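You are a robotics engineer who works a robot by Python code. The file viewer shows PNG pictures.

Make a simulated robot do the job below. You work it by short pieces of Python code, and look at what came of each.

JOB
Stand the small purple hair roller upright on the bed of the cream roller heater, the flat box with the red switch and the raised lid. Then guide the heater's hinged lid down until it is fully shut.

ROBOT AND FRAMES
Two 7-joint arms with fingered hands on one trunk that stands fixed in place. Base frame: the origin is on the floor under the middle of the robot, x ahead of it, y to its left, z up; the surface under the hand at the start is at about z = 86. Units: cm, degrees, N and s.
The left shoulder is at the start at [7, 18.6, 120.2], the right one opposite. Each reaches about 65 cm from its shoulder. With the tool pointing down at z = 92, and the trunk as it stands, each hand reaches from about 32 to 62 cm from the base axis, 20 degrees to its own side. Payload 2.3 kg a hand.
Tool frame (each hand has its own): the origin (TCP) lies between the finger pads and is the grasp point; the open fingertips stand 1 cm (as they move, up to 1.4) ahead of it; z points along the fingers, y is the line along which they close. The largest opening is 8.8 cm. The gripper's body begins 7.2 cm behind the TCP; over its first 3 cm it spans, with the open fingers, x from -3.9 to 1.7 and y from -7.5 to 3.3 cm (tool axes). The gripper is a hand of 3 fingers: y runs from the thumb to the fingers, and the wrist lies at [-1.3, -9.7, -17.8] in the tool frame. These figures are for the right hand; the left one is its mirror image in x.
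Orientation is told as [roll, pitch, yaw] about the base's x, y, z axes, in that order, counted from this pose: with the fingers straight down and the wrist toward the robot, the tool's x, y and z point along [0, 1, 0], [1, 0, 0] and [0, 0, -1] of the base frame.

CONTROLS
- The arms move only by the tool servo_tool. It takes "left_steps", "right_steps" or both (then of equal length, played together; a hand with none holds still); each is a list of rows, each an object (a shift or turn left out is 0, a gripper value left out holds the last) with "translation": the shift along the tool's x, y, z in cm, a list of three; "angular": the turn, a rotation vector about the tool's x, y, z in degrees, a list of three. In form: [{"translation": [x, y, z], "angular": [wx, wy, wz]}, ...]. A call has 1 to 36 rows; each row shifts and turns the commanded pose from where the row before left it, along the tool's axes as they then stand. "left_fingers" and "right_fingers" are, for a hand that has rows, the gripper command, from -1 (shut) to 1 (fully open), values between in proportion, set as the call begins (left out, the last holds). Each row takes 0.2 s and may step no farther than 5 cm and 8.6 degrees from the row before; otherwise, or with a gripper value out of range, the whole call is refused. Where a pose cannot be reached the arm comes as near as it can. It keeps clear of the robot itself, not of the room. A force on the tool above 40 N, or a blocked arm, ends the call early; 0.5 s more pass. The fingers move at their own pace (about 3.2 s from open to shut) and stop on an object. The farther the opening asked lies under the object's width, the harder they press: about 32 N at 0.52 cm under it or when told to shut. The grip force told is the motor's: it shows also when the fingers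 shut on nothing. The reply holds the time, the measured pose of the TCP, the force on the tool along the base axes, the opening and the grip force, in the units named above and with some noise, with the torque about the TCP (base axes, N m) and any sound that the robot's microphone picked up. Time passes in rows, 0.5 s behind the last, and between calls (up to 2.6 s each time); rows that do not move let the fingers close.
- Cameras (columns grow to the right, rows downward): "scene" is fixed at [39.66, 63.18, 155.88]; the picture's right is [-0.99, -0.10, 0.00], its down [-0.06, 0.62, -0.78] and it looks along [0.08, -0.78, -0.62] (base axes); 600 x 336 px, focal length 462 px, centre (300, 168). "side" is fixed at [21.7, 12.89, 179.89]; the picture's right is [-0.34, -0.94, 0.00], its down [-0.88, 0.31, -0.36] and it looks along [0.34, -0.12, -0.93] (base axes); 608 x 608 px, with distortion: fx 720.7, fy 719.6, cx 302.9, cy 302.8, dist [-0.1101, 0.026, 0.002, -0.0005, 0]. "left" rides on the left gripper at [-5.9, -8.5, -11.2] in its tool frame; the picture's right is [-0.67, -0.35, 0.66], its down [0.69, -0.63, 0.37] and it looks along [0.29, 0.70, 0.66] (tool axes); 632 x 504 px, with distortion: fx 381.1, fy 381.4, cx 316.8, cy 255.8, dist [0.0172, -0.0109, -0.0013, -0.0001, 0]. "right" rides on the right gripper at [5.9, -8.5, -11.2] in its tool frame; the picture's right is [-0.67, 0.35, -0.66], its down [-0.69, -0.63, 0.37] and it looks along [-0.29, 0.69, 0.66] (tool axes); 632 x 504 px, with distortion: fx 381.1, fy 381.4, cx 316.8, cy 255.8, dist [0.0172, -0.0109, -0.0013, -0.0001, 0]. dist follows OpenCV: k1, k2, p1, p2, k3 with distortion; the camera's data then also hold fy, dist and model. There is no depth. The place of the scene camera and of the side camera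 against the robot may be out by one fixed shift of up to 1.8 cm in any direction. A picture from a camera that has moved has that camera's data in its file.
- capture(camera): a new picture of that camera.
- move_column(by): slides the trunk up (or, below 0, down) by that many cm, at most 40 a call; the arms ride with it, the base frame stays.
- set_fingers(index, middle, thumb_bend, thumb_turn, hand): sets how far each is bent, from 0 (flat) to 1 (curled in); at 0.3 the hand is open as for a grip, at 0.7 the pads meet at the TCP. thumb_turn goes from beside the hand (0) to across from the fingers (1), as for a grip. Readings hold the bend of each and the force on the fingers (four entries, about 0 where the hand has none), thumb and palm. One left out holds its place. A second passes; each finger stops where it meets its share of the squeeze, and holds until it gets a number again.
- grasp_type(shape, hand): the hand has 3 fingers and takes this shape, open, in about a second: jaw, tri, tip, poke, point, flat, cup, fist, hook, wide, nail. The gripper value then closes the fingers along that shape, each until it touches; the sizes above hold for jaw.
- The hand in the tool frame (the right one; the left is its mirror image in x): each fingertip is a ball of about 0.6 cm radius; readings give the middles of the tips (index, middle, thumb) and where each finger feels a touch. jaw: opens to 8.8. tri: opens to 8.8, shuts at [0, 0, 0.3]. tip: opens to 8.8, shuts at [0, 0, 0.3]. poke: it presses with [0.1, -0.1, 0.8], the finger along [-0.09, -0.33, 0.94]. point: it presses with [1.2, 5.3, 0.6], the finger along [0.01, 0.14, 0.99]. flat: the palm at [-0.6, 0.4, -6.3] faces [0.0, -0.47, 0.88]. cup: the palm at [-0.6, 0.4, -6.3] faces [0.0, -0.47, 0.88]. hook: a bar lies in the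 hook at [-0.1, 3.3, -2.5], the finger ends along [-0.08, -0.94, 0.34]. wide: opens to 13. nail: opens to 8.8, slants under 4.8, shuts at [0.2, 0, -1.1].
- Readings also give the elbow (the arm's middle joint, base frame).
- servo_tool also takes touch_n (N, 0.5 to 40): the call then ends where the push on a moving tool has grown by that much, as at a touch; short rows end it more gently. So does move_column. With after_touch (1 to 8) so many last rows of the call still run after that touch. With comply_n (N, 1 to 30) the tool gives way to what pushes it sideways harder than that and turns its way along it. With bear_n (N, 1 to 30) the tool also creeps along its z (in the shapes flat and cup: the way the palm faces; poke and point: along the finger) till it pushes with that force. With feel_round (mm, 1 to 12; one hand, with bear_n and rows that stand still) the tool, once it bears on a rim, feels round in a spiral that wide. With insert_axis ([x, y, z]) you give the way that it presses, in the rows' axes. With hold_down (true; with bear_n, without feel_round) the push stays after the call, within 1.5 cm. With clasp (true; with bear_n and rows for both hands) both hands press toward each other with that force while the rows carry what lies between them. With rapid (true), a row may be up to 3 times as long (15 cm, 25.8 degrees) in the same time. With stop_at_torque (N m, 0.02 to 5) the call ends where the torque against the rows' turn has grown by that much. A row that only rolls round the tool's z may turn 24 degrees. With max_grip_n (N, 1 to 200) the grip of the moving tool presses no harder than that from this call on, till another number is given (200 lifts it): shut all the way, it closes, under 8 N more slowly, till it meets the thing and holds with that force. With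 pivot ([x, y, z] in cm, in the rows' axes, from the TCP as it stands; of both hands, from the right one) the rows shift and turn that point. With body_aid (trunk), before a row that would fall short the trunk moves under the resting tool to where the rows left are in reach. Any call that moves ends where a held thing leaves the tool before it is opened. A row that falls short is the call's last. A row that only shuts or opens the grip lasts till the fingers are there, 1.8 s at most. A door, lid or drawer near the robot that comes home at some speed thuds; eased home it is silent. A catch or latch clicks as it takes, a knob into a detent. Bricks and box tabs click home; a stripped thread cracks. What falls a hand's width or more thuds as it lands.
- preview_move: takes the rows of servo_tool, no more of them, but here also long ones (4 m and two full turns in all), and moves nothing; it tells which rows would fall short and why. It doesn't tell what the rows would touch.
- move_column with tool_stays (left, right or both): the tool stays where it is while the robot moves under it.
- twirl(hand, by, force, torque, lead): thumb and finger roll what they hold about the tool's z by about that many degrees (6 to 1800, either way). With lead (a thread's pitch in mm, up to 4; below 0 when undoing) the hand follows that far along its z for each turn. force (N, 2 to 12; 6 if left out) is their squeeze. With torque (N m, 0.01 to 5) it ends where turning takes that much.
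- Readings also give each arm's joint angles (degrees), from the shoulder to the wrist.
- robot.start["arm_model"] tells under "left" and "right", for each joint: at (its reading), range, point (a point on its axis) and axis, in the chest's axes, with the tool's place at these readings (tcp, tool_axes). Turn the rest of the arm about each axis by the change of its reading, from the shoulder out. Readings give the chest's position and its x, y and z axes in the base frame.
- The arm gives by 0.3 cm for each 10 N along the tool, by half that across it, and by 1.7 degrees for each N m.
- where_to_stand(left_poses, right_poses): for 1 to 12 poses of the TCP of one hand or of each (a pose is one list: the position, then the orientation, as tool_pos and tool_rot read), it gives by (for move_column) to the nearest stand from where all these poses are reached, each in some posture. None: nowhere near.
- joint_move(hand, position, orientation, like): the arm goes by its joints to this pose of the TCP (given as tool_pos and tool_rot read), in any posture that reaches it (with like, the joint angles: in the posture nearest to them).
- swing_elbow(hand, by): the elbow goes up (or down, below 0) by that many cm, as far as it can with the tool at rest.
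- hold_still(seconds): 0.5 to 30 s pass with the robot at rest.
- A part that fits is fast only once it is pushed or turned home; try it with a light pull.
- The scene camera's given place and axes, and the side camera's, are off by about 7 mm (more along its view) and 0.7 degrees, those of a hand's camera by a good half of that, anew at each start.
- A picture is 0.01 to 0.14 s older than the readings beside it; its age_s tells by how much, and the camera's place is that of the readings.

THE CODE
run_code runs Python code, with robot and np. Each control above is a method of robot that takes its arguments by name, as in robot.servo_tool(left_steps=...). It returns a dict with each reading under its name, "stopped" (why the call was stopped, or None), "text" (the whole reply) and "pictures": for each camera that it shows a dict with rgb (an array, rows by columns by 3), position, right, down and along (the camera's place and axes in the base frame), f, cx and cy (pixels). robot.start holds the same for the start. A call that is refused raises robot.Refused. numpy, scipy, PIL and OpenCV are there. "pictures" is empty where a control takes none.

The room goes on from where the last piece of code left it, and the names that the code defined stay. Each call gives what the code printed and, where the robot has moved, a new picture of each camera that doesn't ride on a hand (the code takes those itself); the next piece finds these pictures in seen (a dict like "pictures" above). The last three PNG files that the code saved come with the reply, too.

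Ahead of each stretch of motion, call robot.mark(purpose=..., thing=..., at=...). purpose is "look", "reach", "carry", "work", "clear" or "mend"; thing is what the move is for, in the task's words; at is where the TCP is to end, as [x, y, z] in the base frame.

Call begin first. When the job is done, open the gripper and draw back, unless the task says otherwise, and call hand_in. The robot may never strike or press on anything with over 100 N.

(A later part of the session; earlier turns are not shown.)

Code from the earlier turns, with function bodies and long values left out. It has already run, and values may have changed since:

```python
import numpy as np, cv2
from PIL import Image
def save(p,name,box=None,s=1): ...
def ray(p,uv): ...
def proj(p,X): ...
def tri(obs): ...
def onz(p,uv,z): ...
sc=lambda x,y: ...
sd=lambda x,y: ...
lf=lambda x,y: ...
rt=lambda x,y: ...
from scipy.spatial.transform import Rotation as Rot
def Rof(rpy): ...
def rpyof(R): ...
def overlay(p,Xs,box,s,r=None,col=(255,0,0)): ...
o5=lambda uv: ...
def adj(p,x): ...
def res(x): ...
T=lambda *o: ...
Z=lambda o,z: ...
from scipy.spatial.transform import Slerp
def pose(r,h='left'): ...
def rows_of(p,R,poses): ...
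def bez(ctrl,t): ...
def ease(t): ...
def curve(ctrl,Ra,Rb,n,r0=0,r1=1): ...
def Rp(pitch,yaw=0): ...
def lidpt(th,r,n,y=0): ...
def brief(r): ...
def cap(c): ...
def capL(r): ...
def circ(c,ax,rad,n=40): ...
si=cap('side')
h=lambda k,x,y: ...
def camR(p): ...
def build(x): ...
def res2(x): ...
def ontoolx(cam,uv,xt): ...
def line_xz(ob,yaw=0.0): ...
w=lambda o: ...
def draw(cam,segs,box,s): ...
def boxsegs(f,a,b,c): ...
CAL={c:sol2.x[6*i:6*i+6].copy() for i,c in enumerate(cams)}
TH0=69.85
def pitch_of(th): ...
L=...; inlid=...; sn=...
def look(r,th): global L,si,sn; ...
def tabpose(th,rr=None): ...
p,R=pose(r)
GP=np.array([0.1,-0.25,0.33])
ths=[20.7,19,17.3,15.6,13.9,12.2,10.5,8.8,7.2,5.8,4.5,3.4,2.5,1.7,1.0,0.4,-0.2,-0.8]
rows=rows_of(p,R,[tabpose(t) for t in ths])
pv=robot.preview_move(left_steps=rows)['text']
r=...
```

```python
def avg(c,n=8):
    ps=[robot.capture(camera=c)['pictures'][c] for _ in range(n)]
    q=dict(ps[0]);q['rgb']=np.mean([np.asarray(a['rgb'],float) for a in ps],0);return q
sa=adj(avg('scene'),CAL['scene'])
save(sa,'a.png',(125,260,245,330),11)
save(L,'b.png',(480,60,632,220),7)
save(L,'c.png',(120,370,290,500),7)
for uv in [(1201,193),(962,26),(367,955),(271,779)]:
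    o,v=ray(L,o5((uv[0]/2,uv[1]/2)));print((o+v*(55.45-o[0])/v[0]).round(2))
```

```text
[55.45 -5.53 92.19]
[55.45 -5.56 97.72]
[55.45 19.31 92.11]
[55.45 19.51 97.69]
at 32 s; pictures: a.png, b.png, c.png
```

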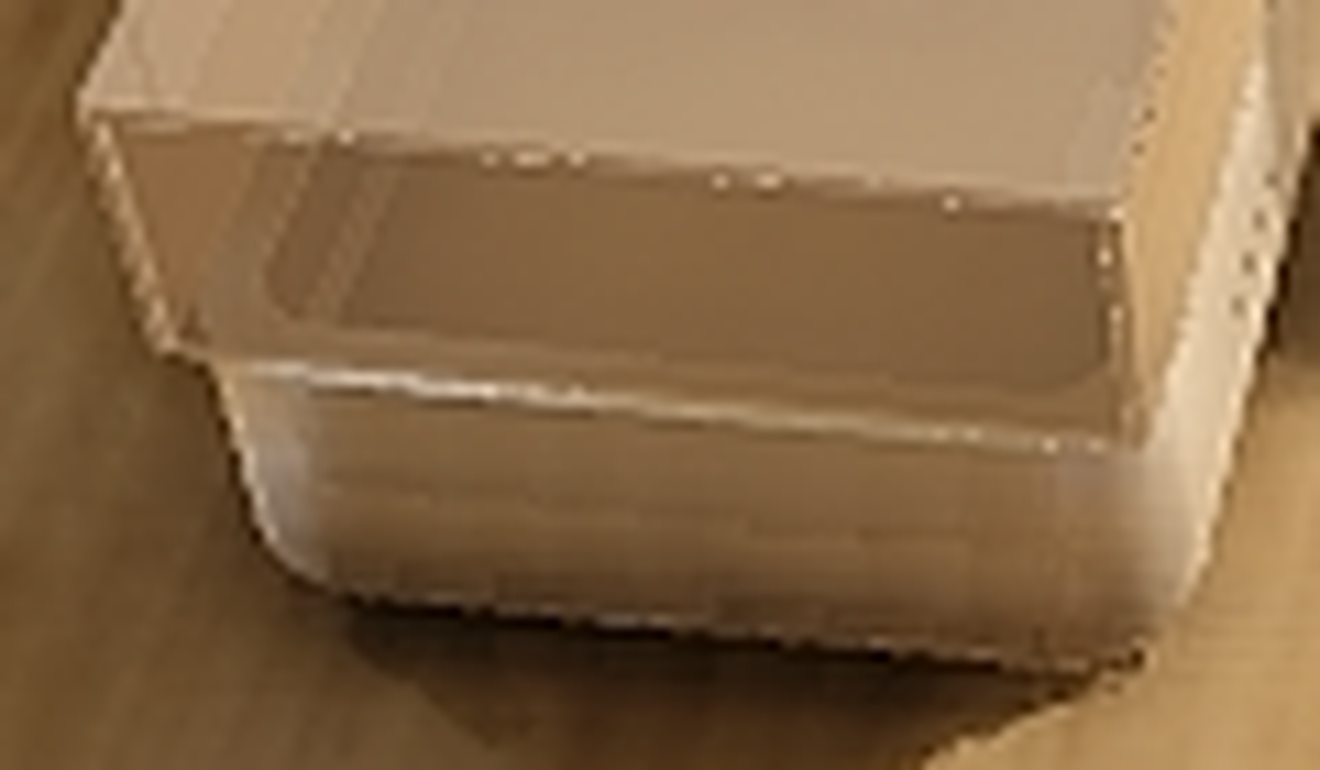

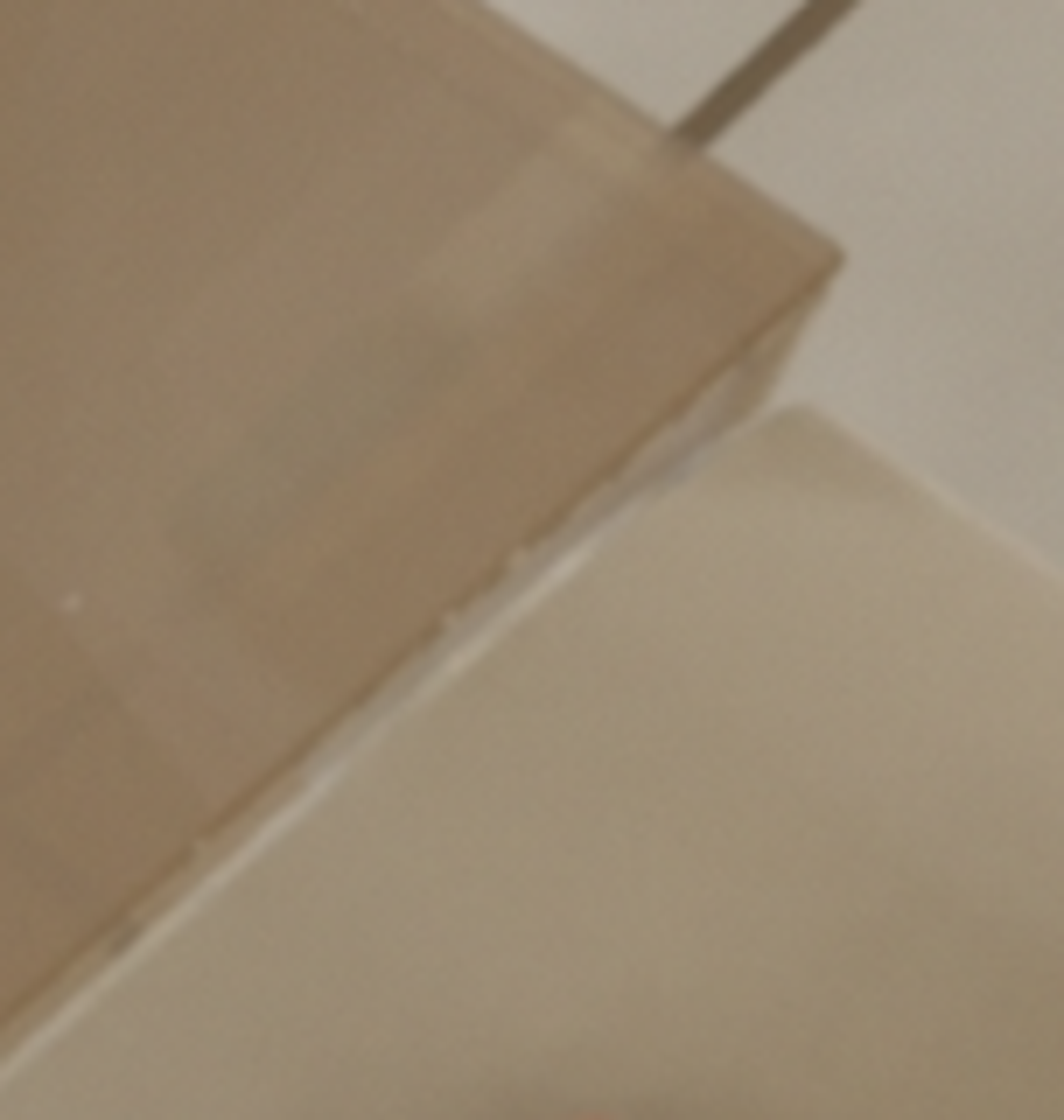

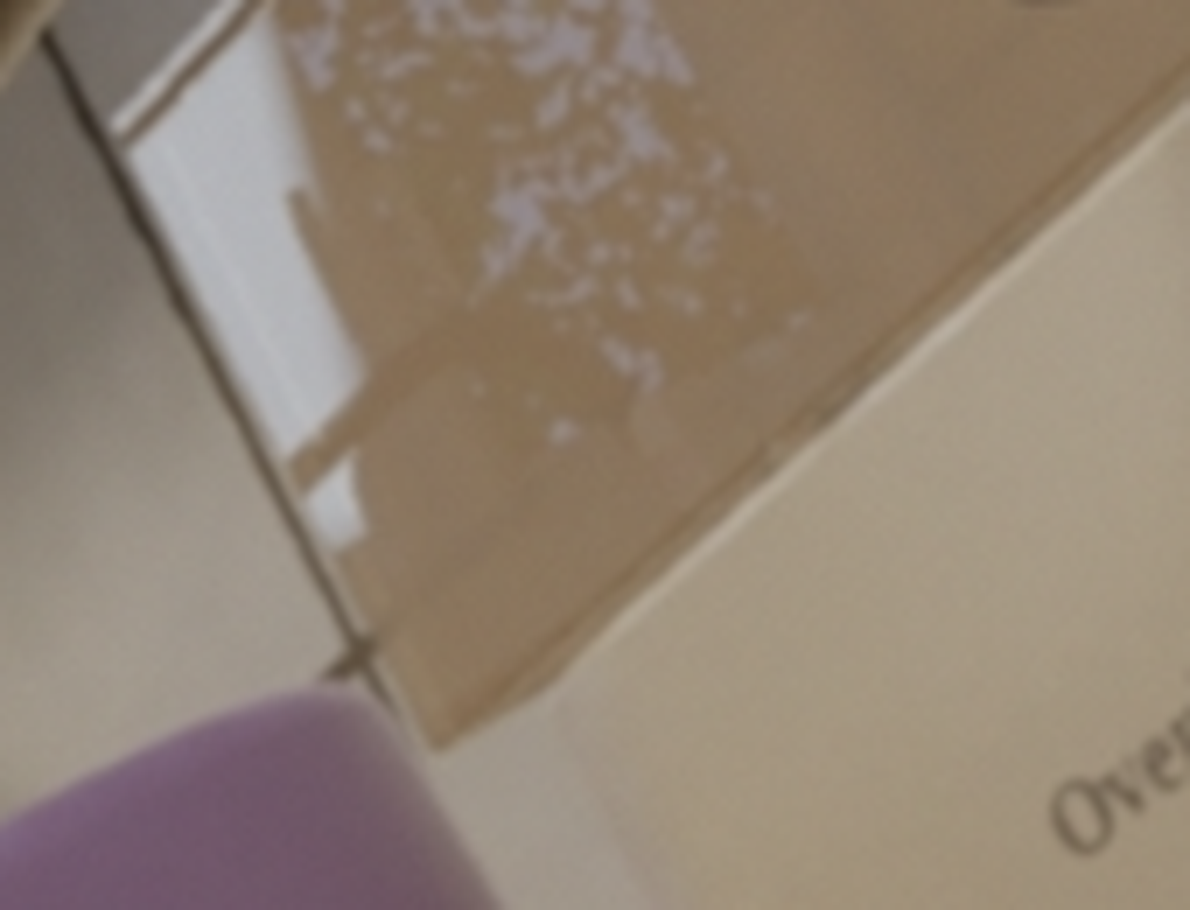

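```python
p,R=pose(r)
end=np.array([45.5,9.5,103.0])
a=[(p+[-d,0,0],R) for d in (0.5,1.3,2.3)]
q=a[-1][0]
sl=Slerp([0,1],Rot.from_matrix([R,Rp(45)]))
ts=[np.sin(np.pi/2*i/9) for i in range(1,10)]
a+=[(bez([q,q+[-3,0,0.3],end],t),sl(ease(min(t,1))).as_matrix()) for t in ts]
rows=rows_of(p,R,a)
pv=robot.preview_move(left_steps=rows)['text'];print(pv)
robot.mark(purpose='clear',thing="heater's hinged lid",at=end.tolist())
r=robot.servo_tool(left_steps=rows,left_fingers=1);brief(r)
look(r,0)
save(L,'a.png',None,2)
sb=adj(avg('scene'),CAL['scene'])
c=lambda s:np.array(Image.fromarray(np.asarray(s['rgb']).astype(np.uint8)).crop((125,260,245,330)).resize((960,560),Image.LANCZOS))
Image.fromarray(np.vstack([c(sa),c(sb)])).save('c.png')
```

```text
every row is in reach
left fingertips at the last pose, as now bent (base frame): [[46.3, 9.0, 103.1], [46.4, 10.3, 103.2], [45.2, 9.4, 102.0]]
{'stopped': None, 'time_s': 35.6, 'left_tool_pos': [45.88, 9.21, 103.0], 'left_tool_rot': [0.1, -44.4, 0.1], 'left_force': [-0.2, -0.4, 0.0], 'left_moment': [-0.01, 0.02, 0.03], 'left_gripper_width': 8.24, 'left_finger_force': 0.0, 'left_shape': 'jaw', 'left_bend': [0.31, 0.3, 0.34, 0.97], 'left_finger forces': [0.0, 0.0, 0.0, 0.0, 0.0, 0.1], 'left_fingertips': [[-0.54, 4.83, 0.35], [0.88, 4.84, 0.32], [0.02, -4.97, 0.17]], 'left_joint angles': [101.2, 24.3, 44.3, 128.2, -2.5, 97.7, -49.6], 'left_elbow': [28.6, 26.55, 122.69], 'chest position': [0.53, 0.09, 120.2]}
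["left joints allow a turn about the tool's z of: [300.0, -300.0]"]
tips in lid [[21.1  14.13  1.76]
 [21.12 14.16  3.18]
 [28.23  7.4   2.3 ]
 [24.59 10.79  2.39]]
at 36 s; pictures: scene, side, b.png, a.png, c.png
```

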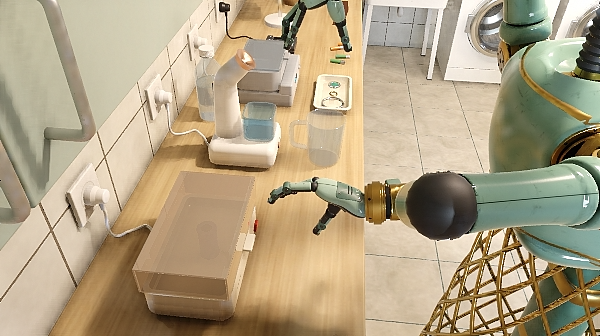

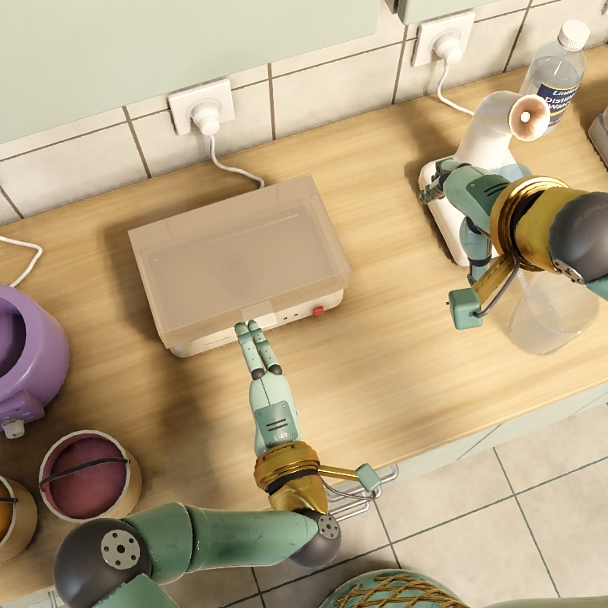

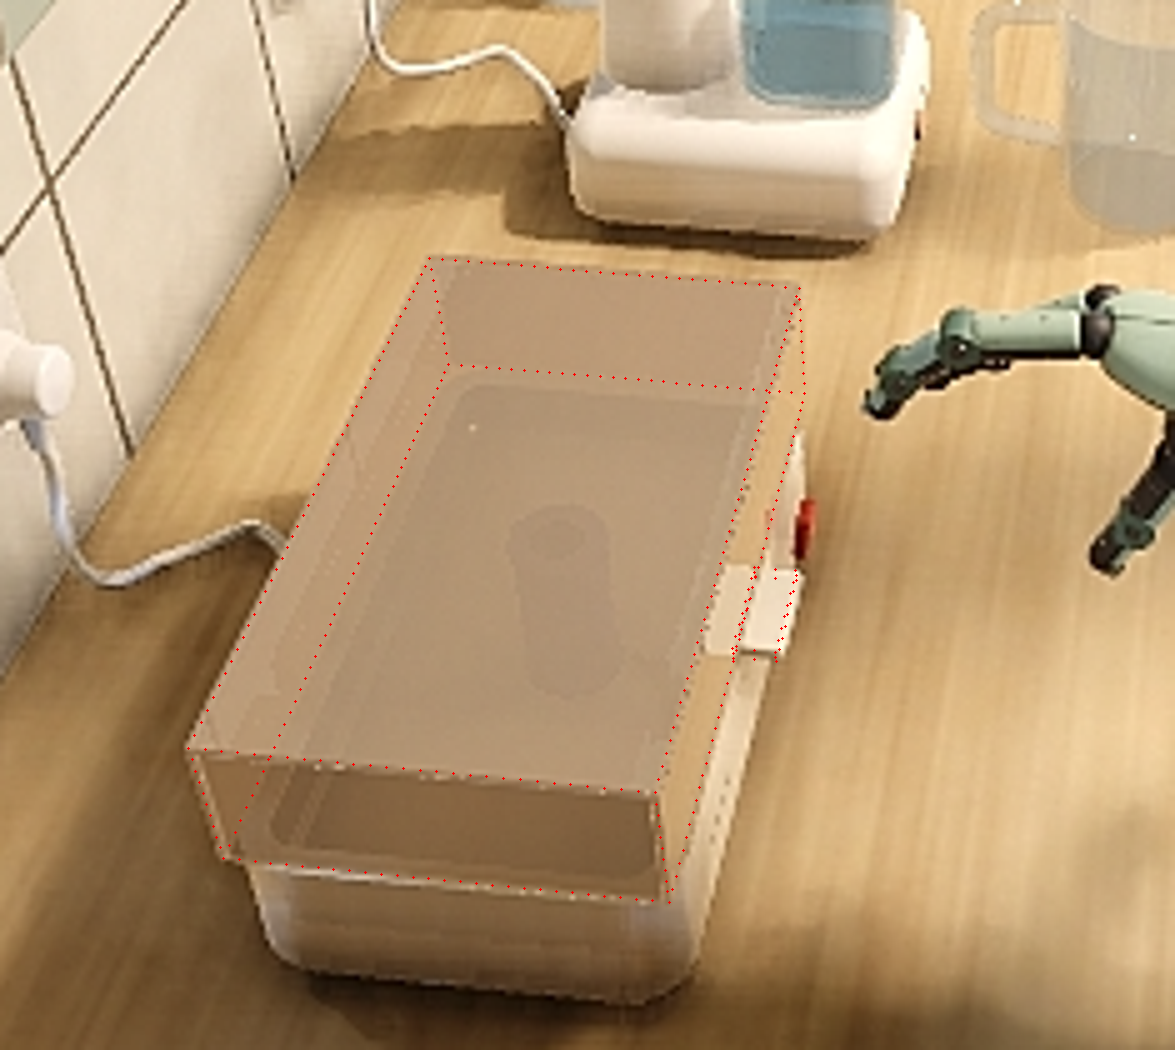

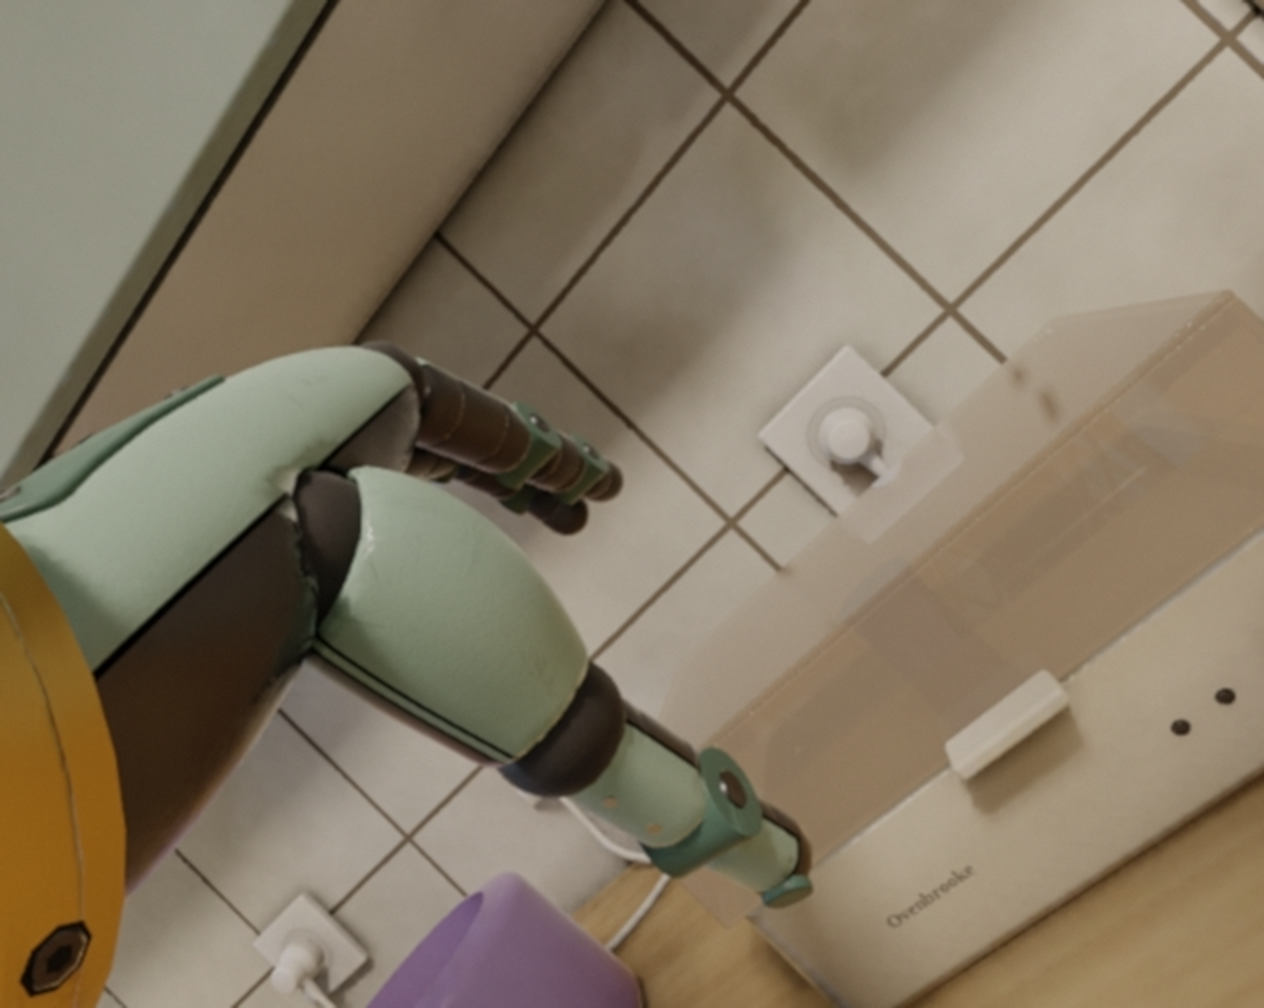

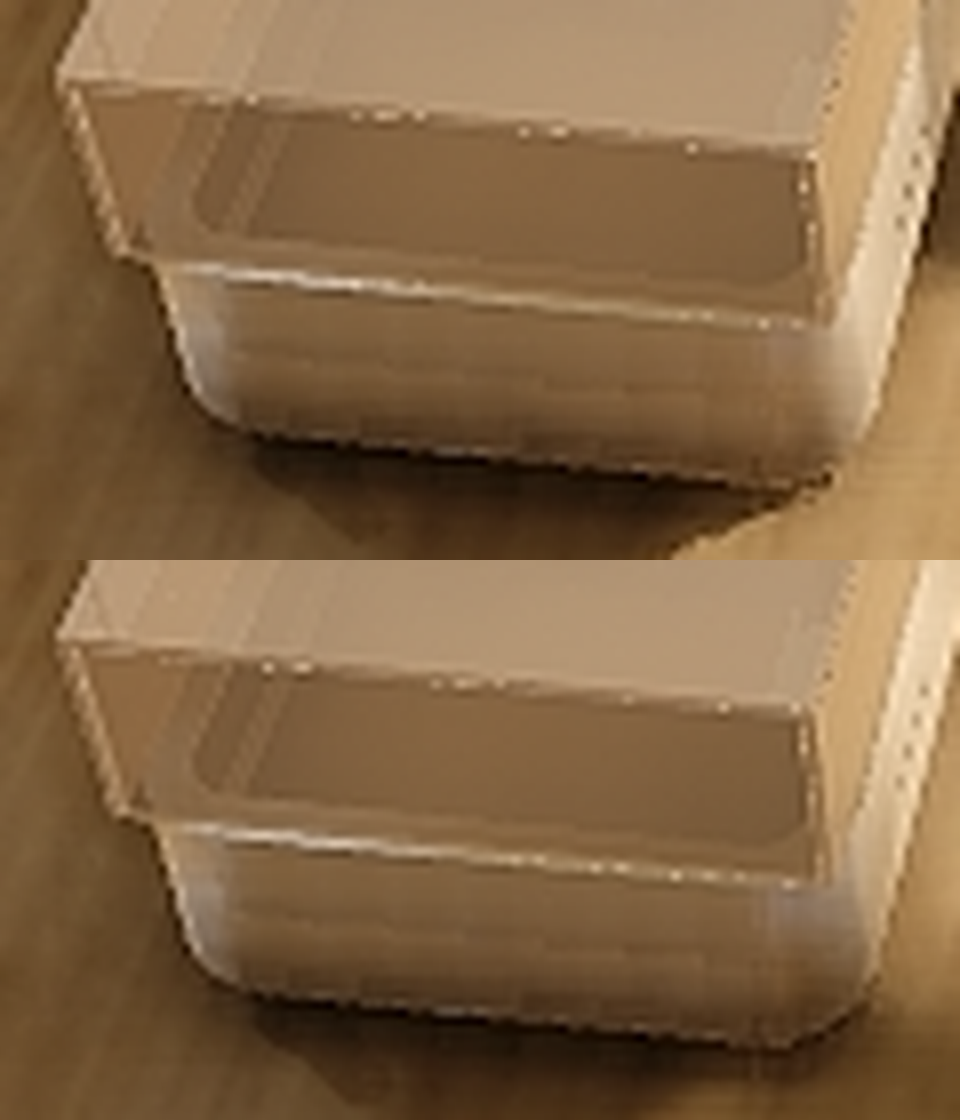

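Request:
hand_in()

```text
Handed in.
```

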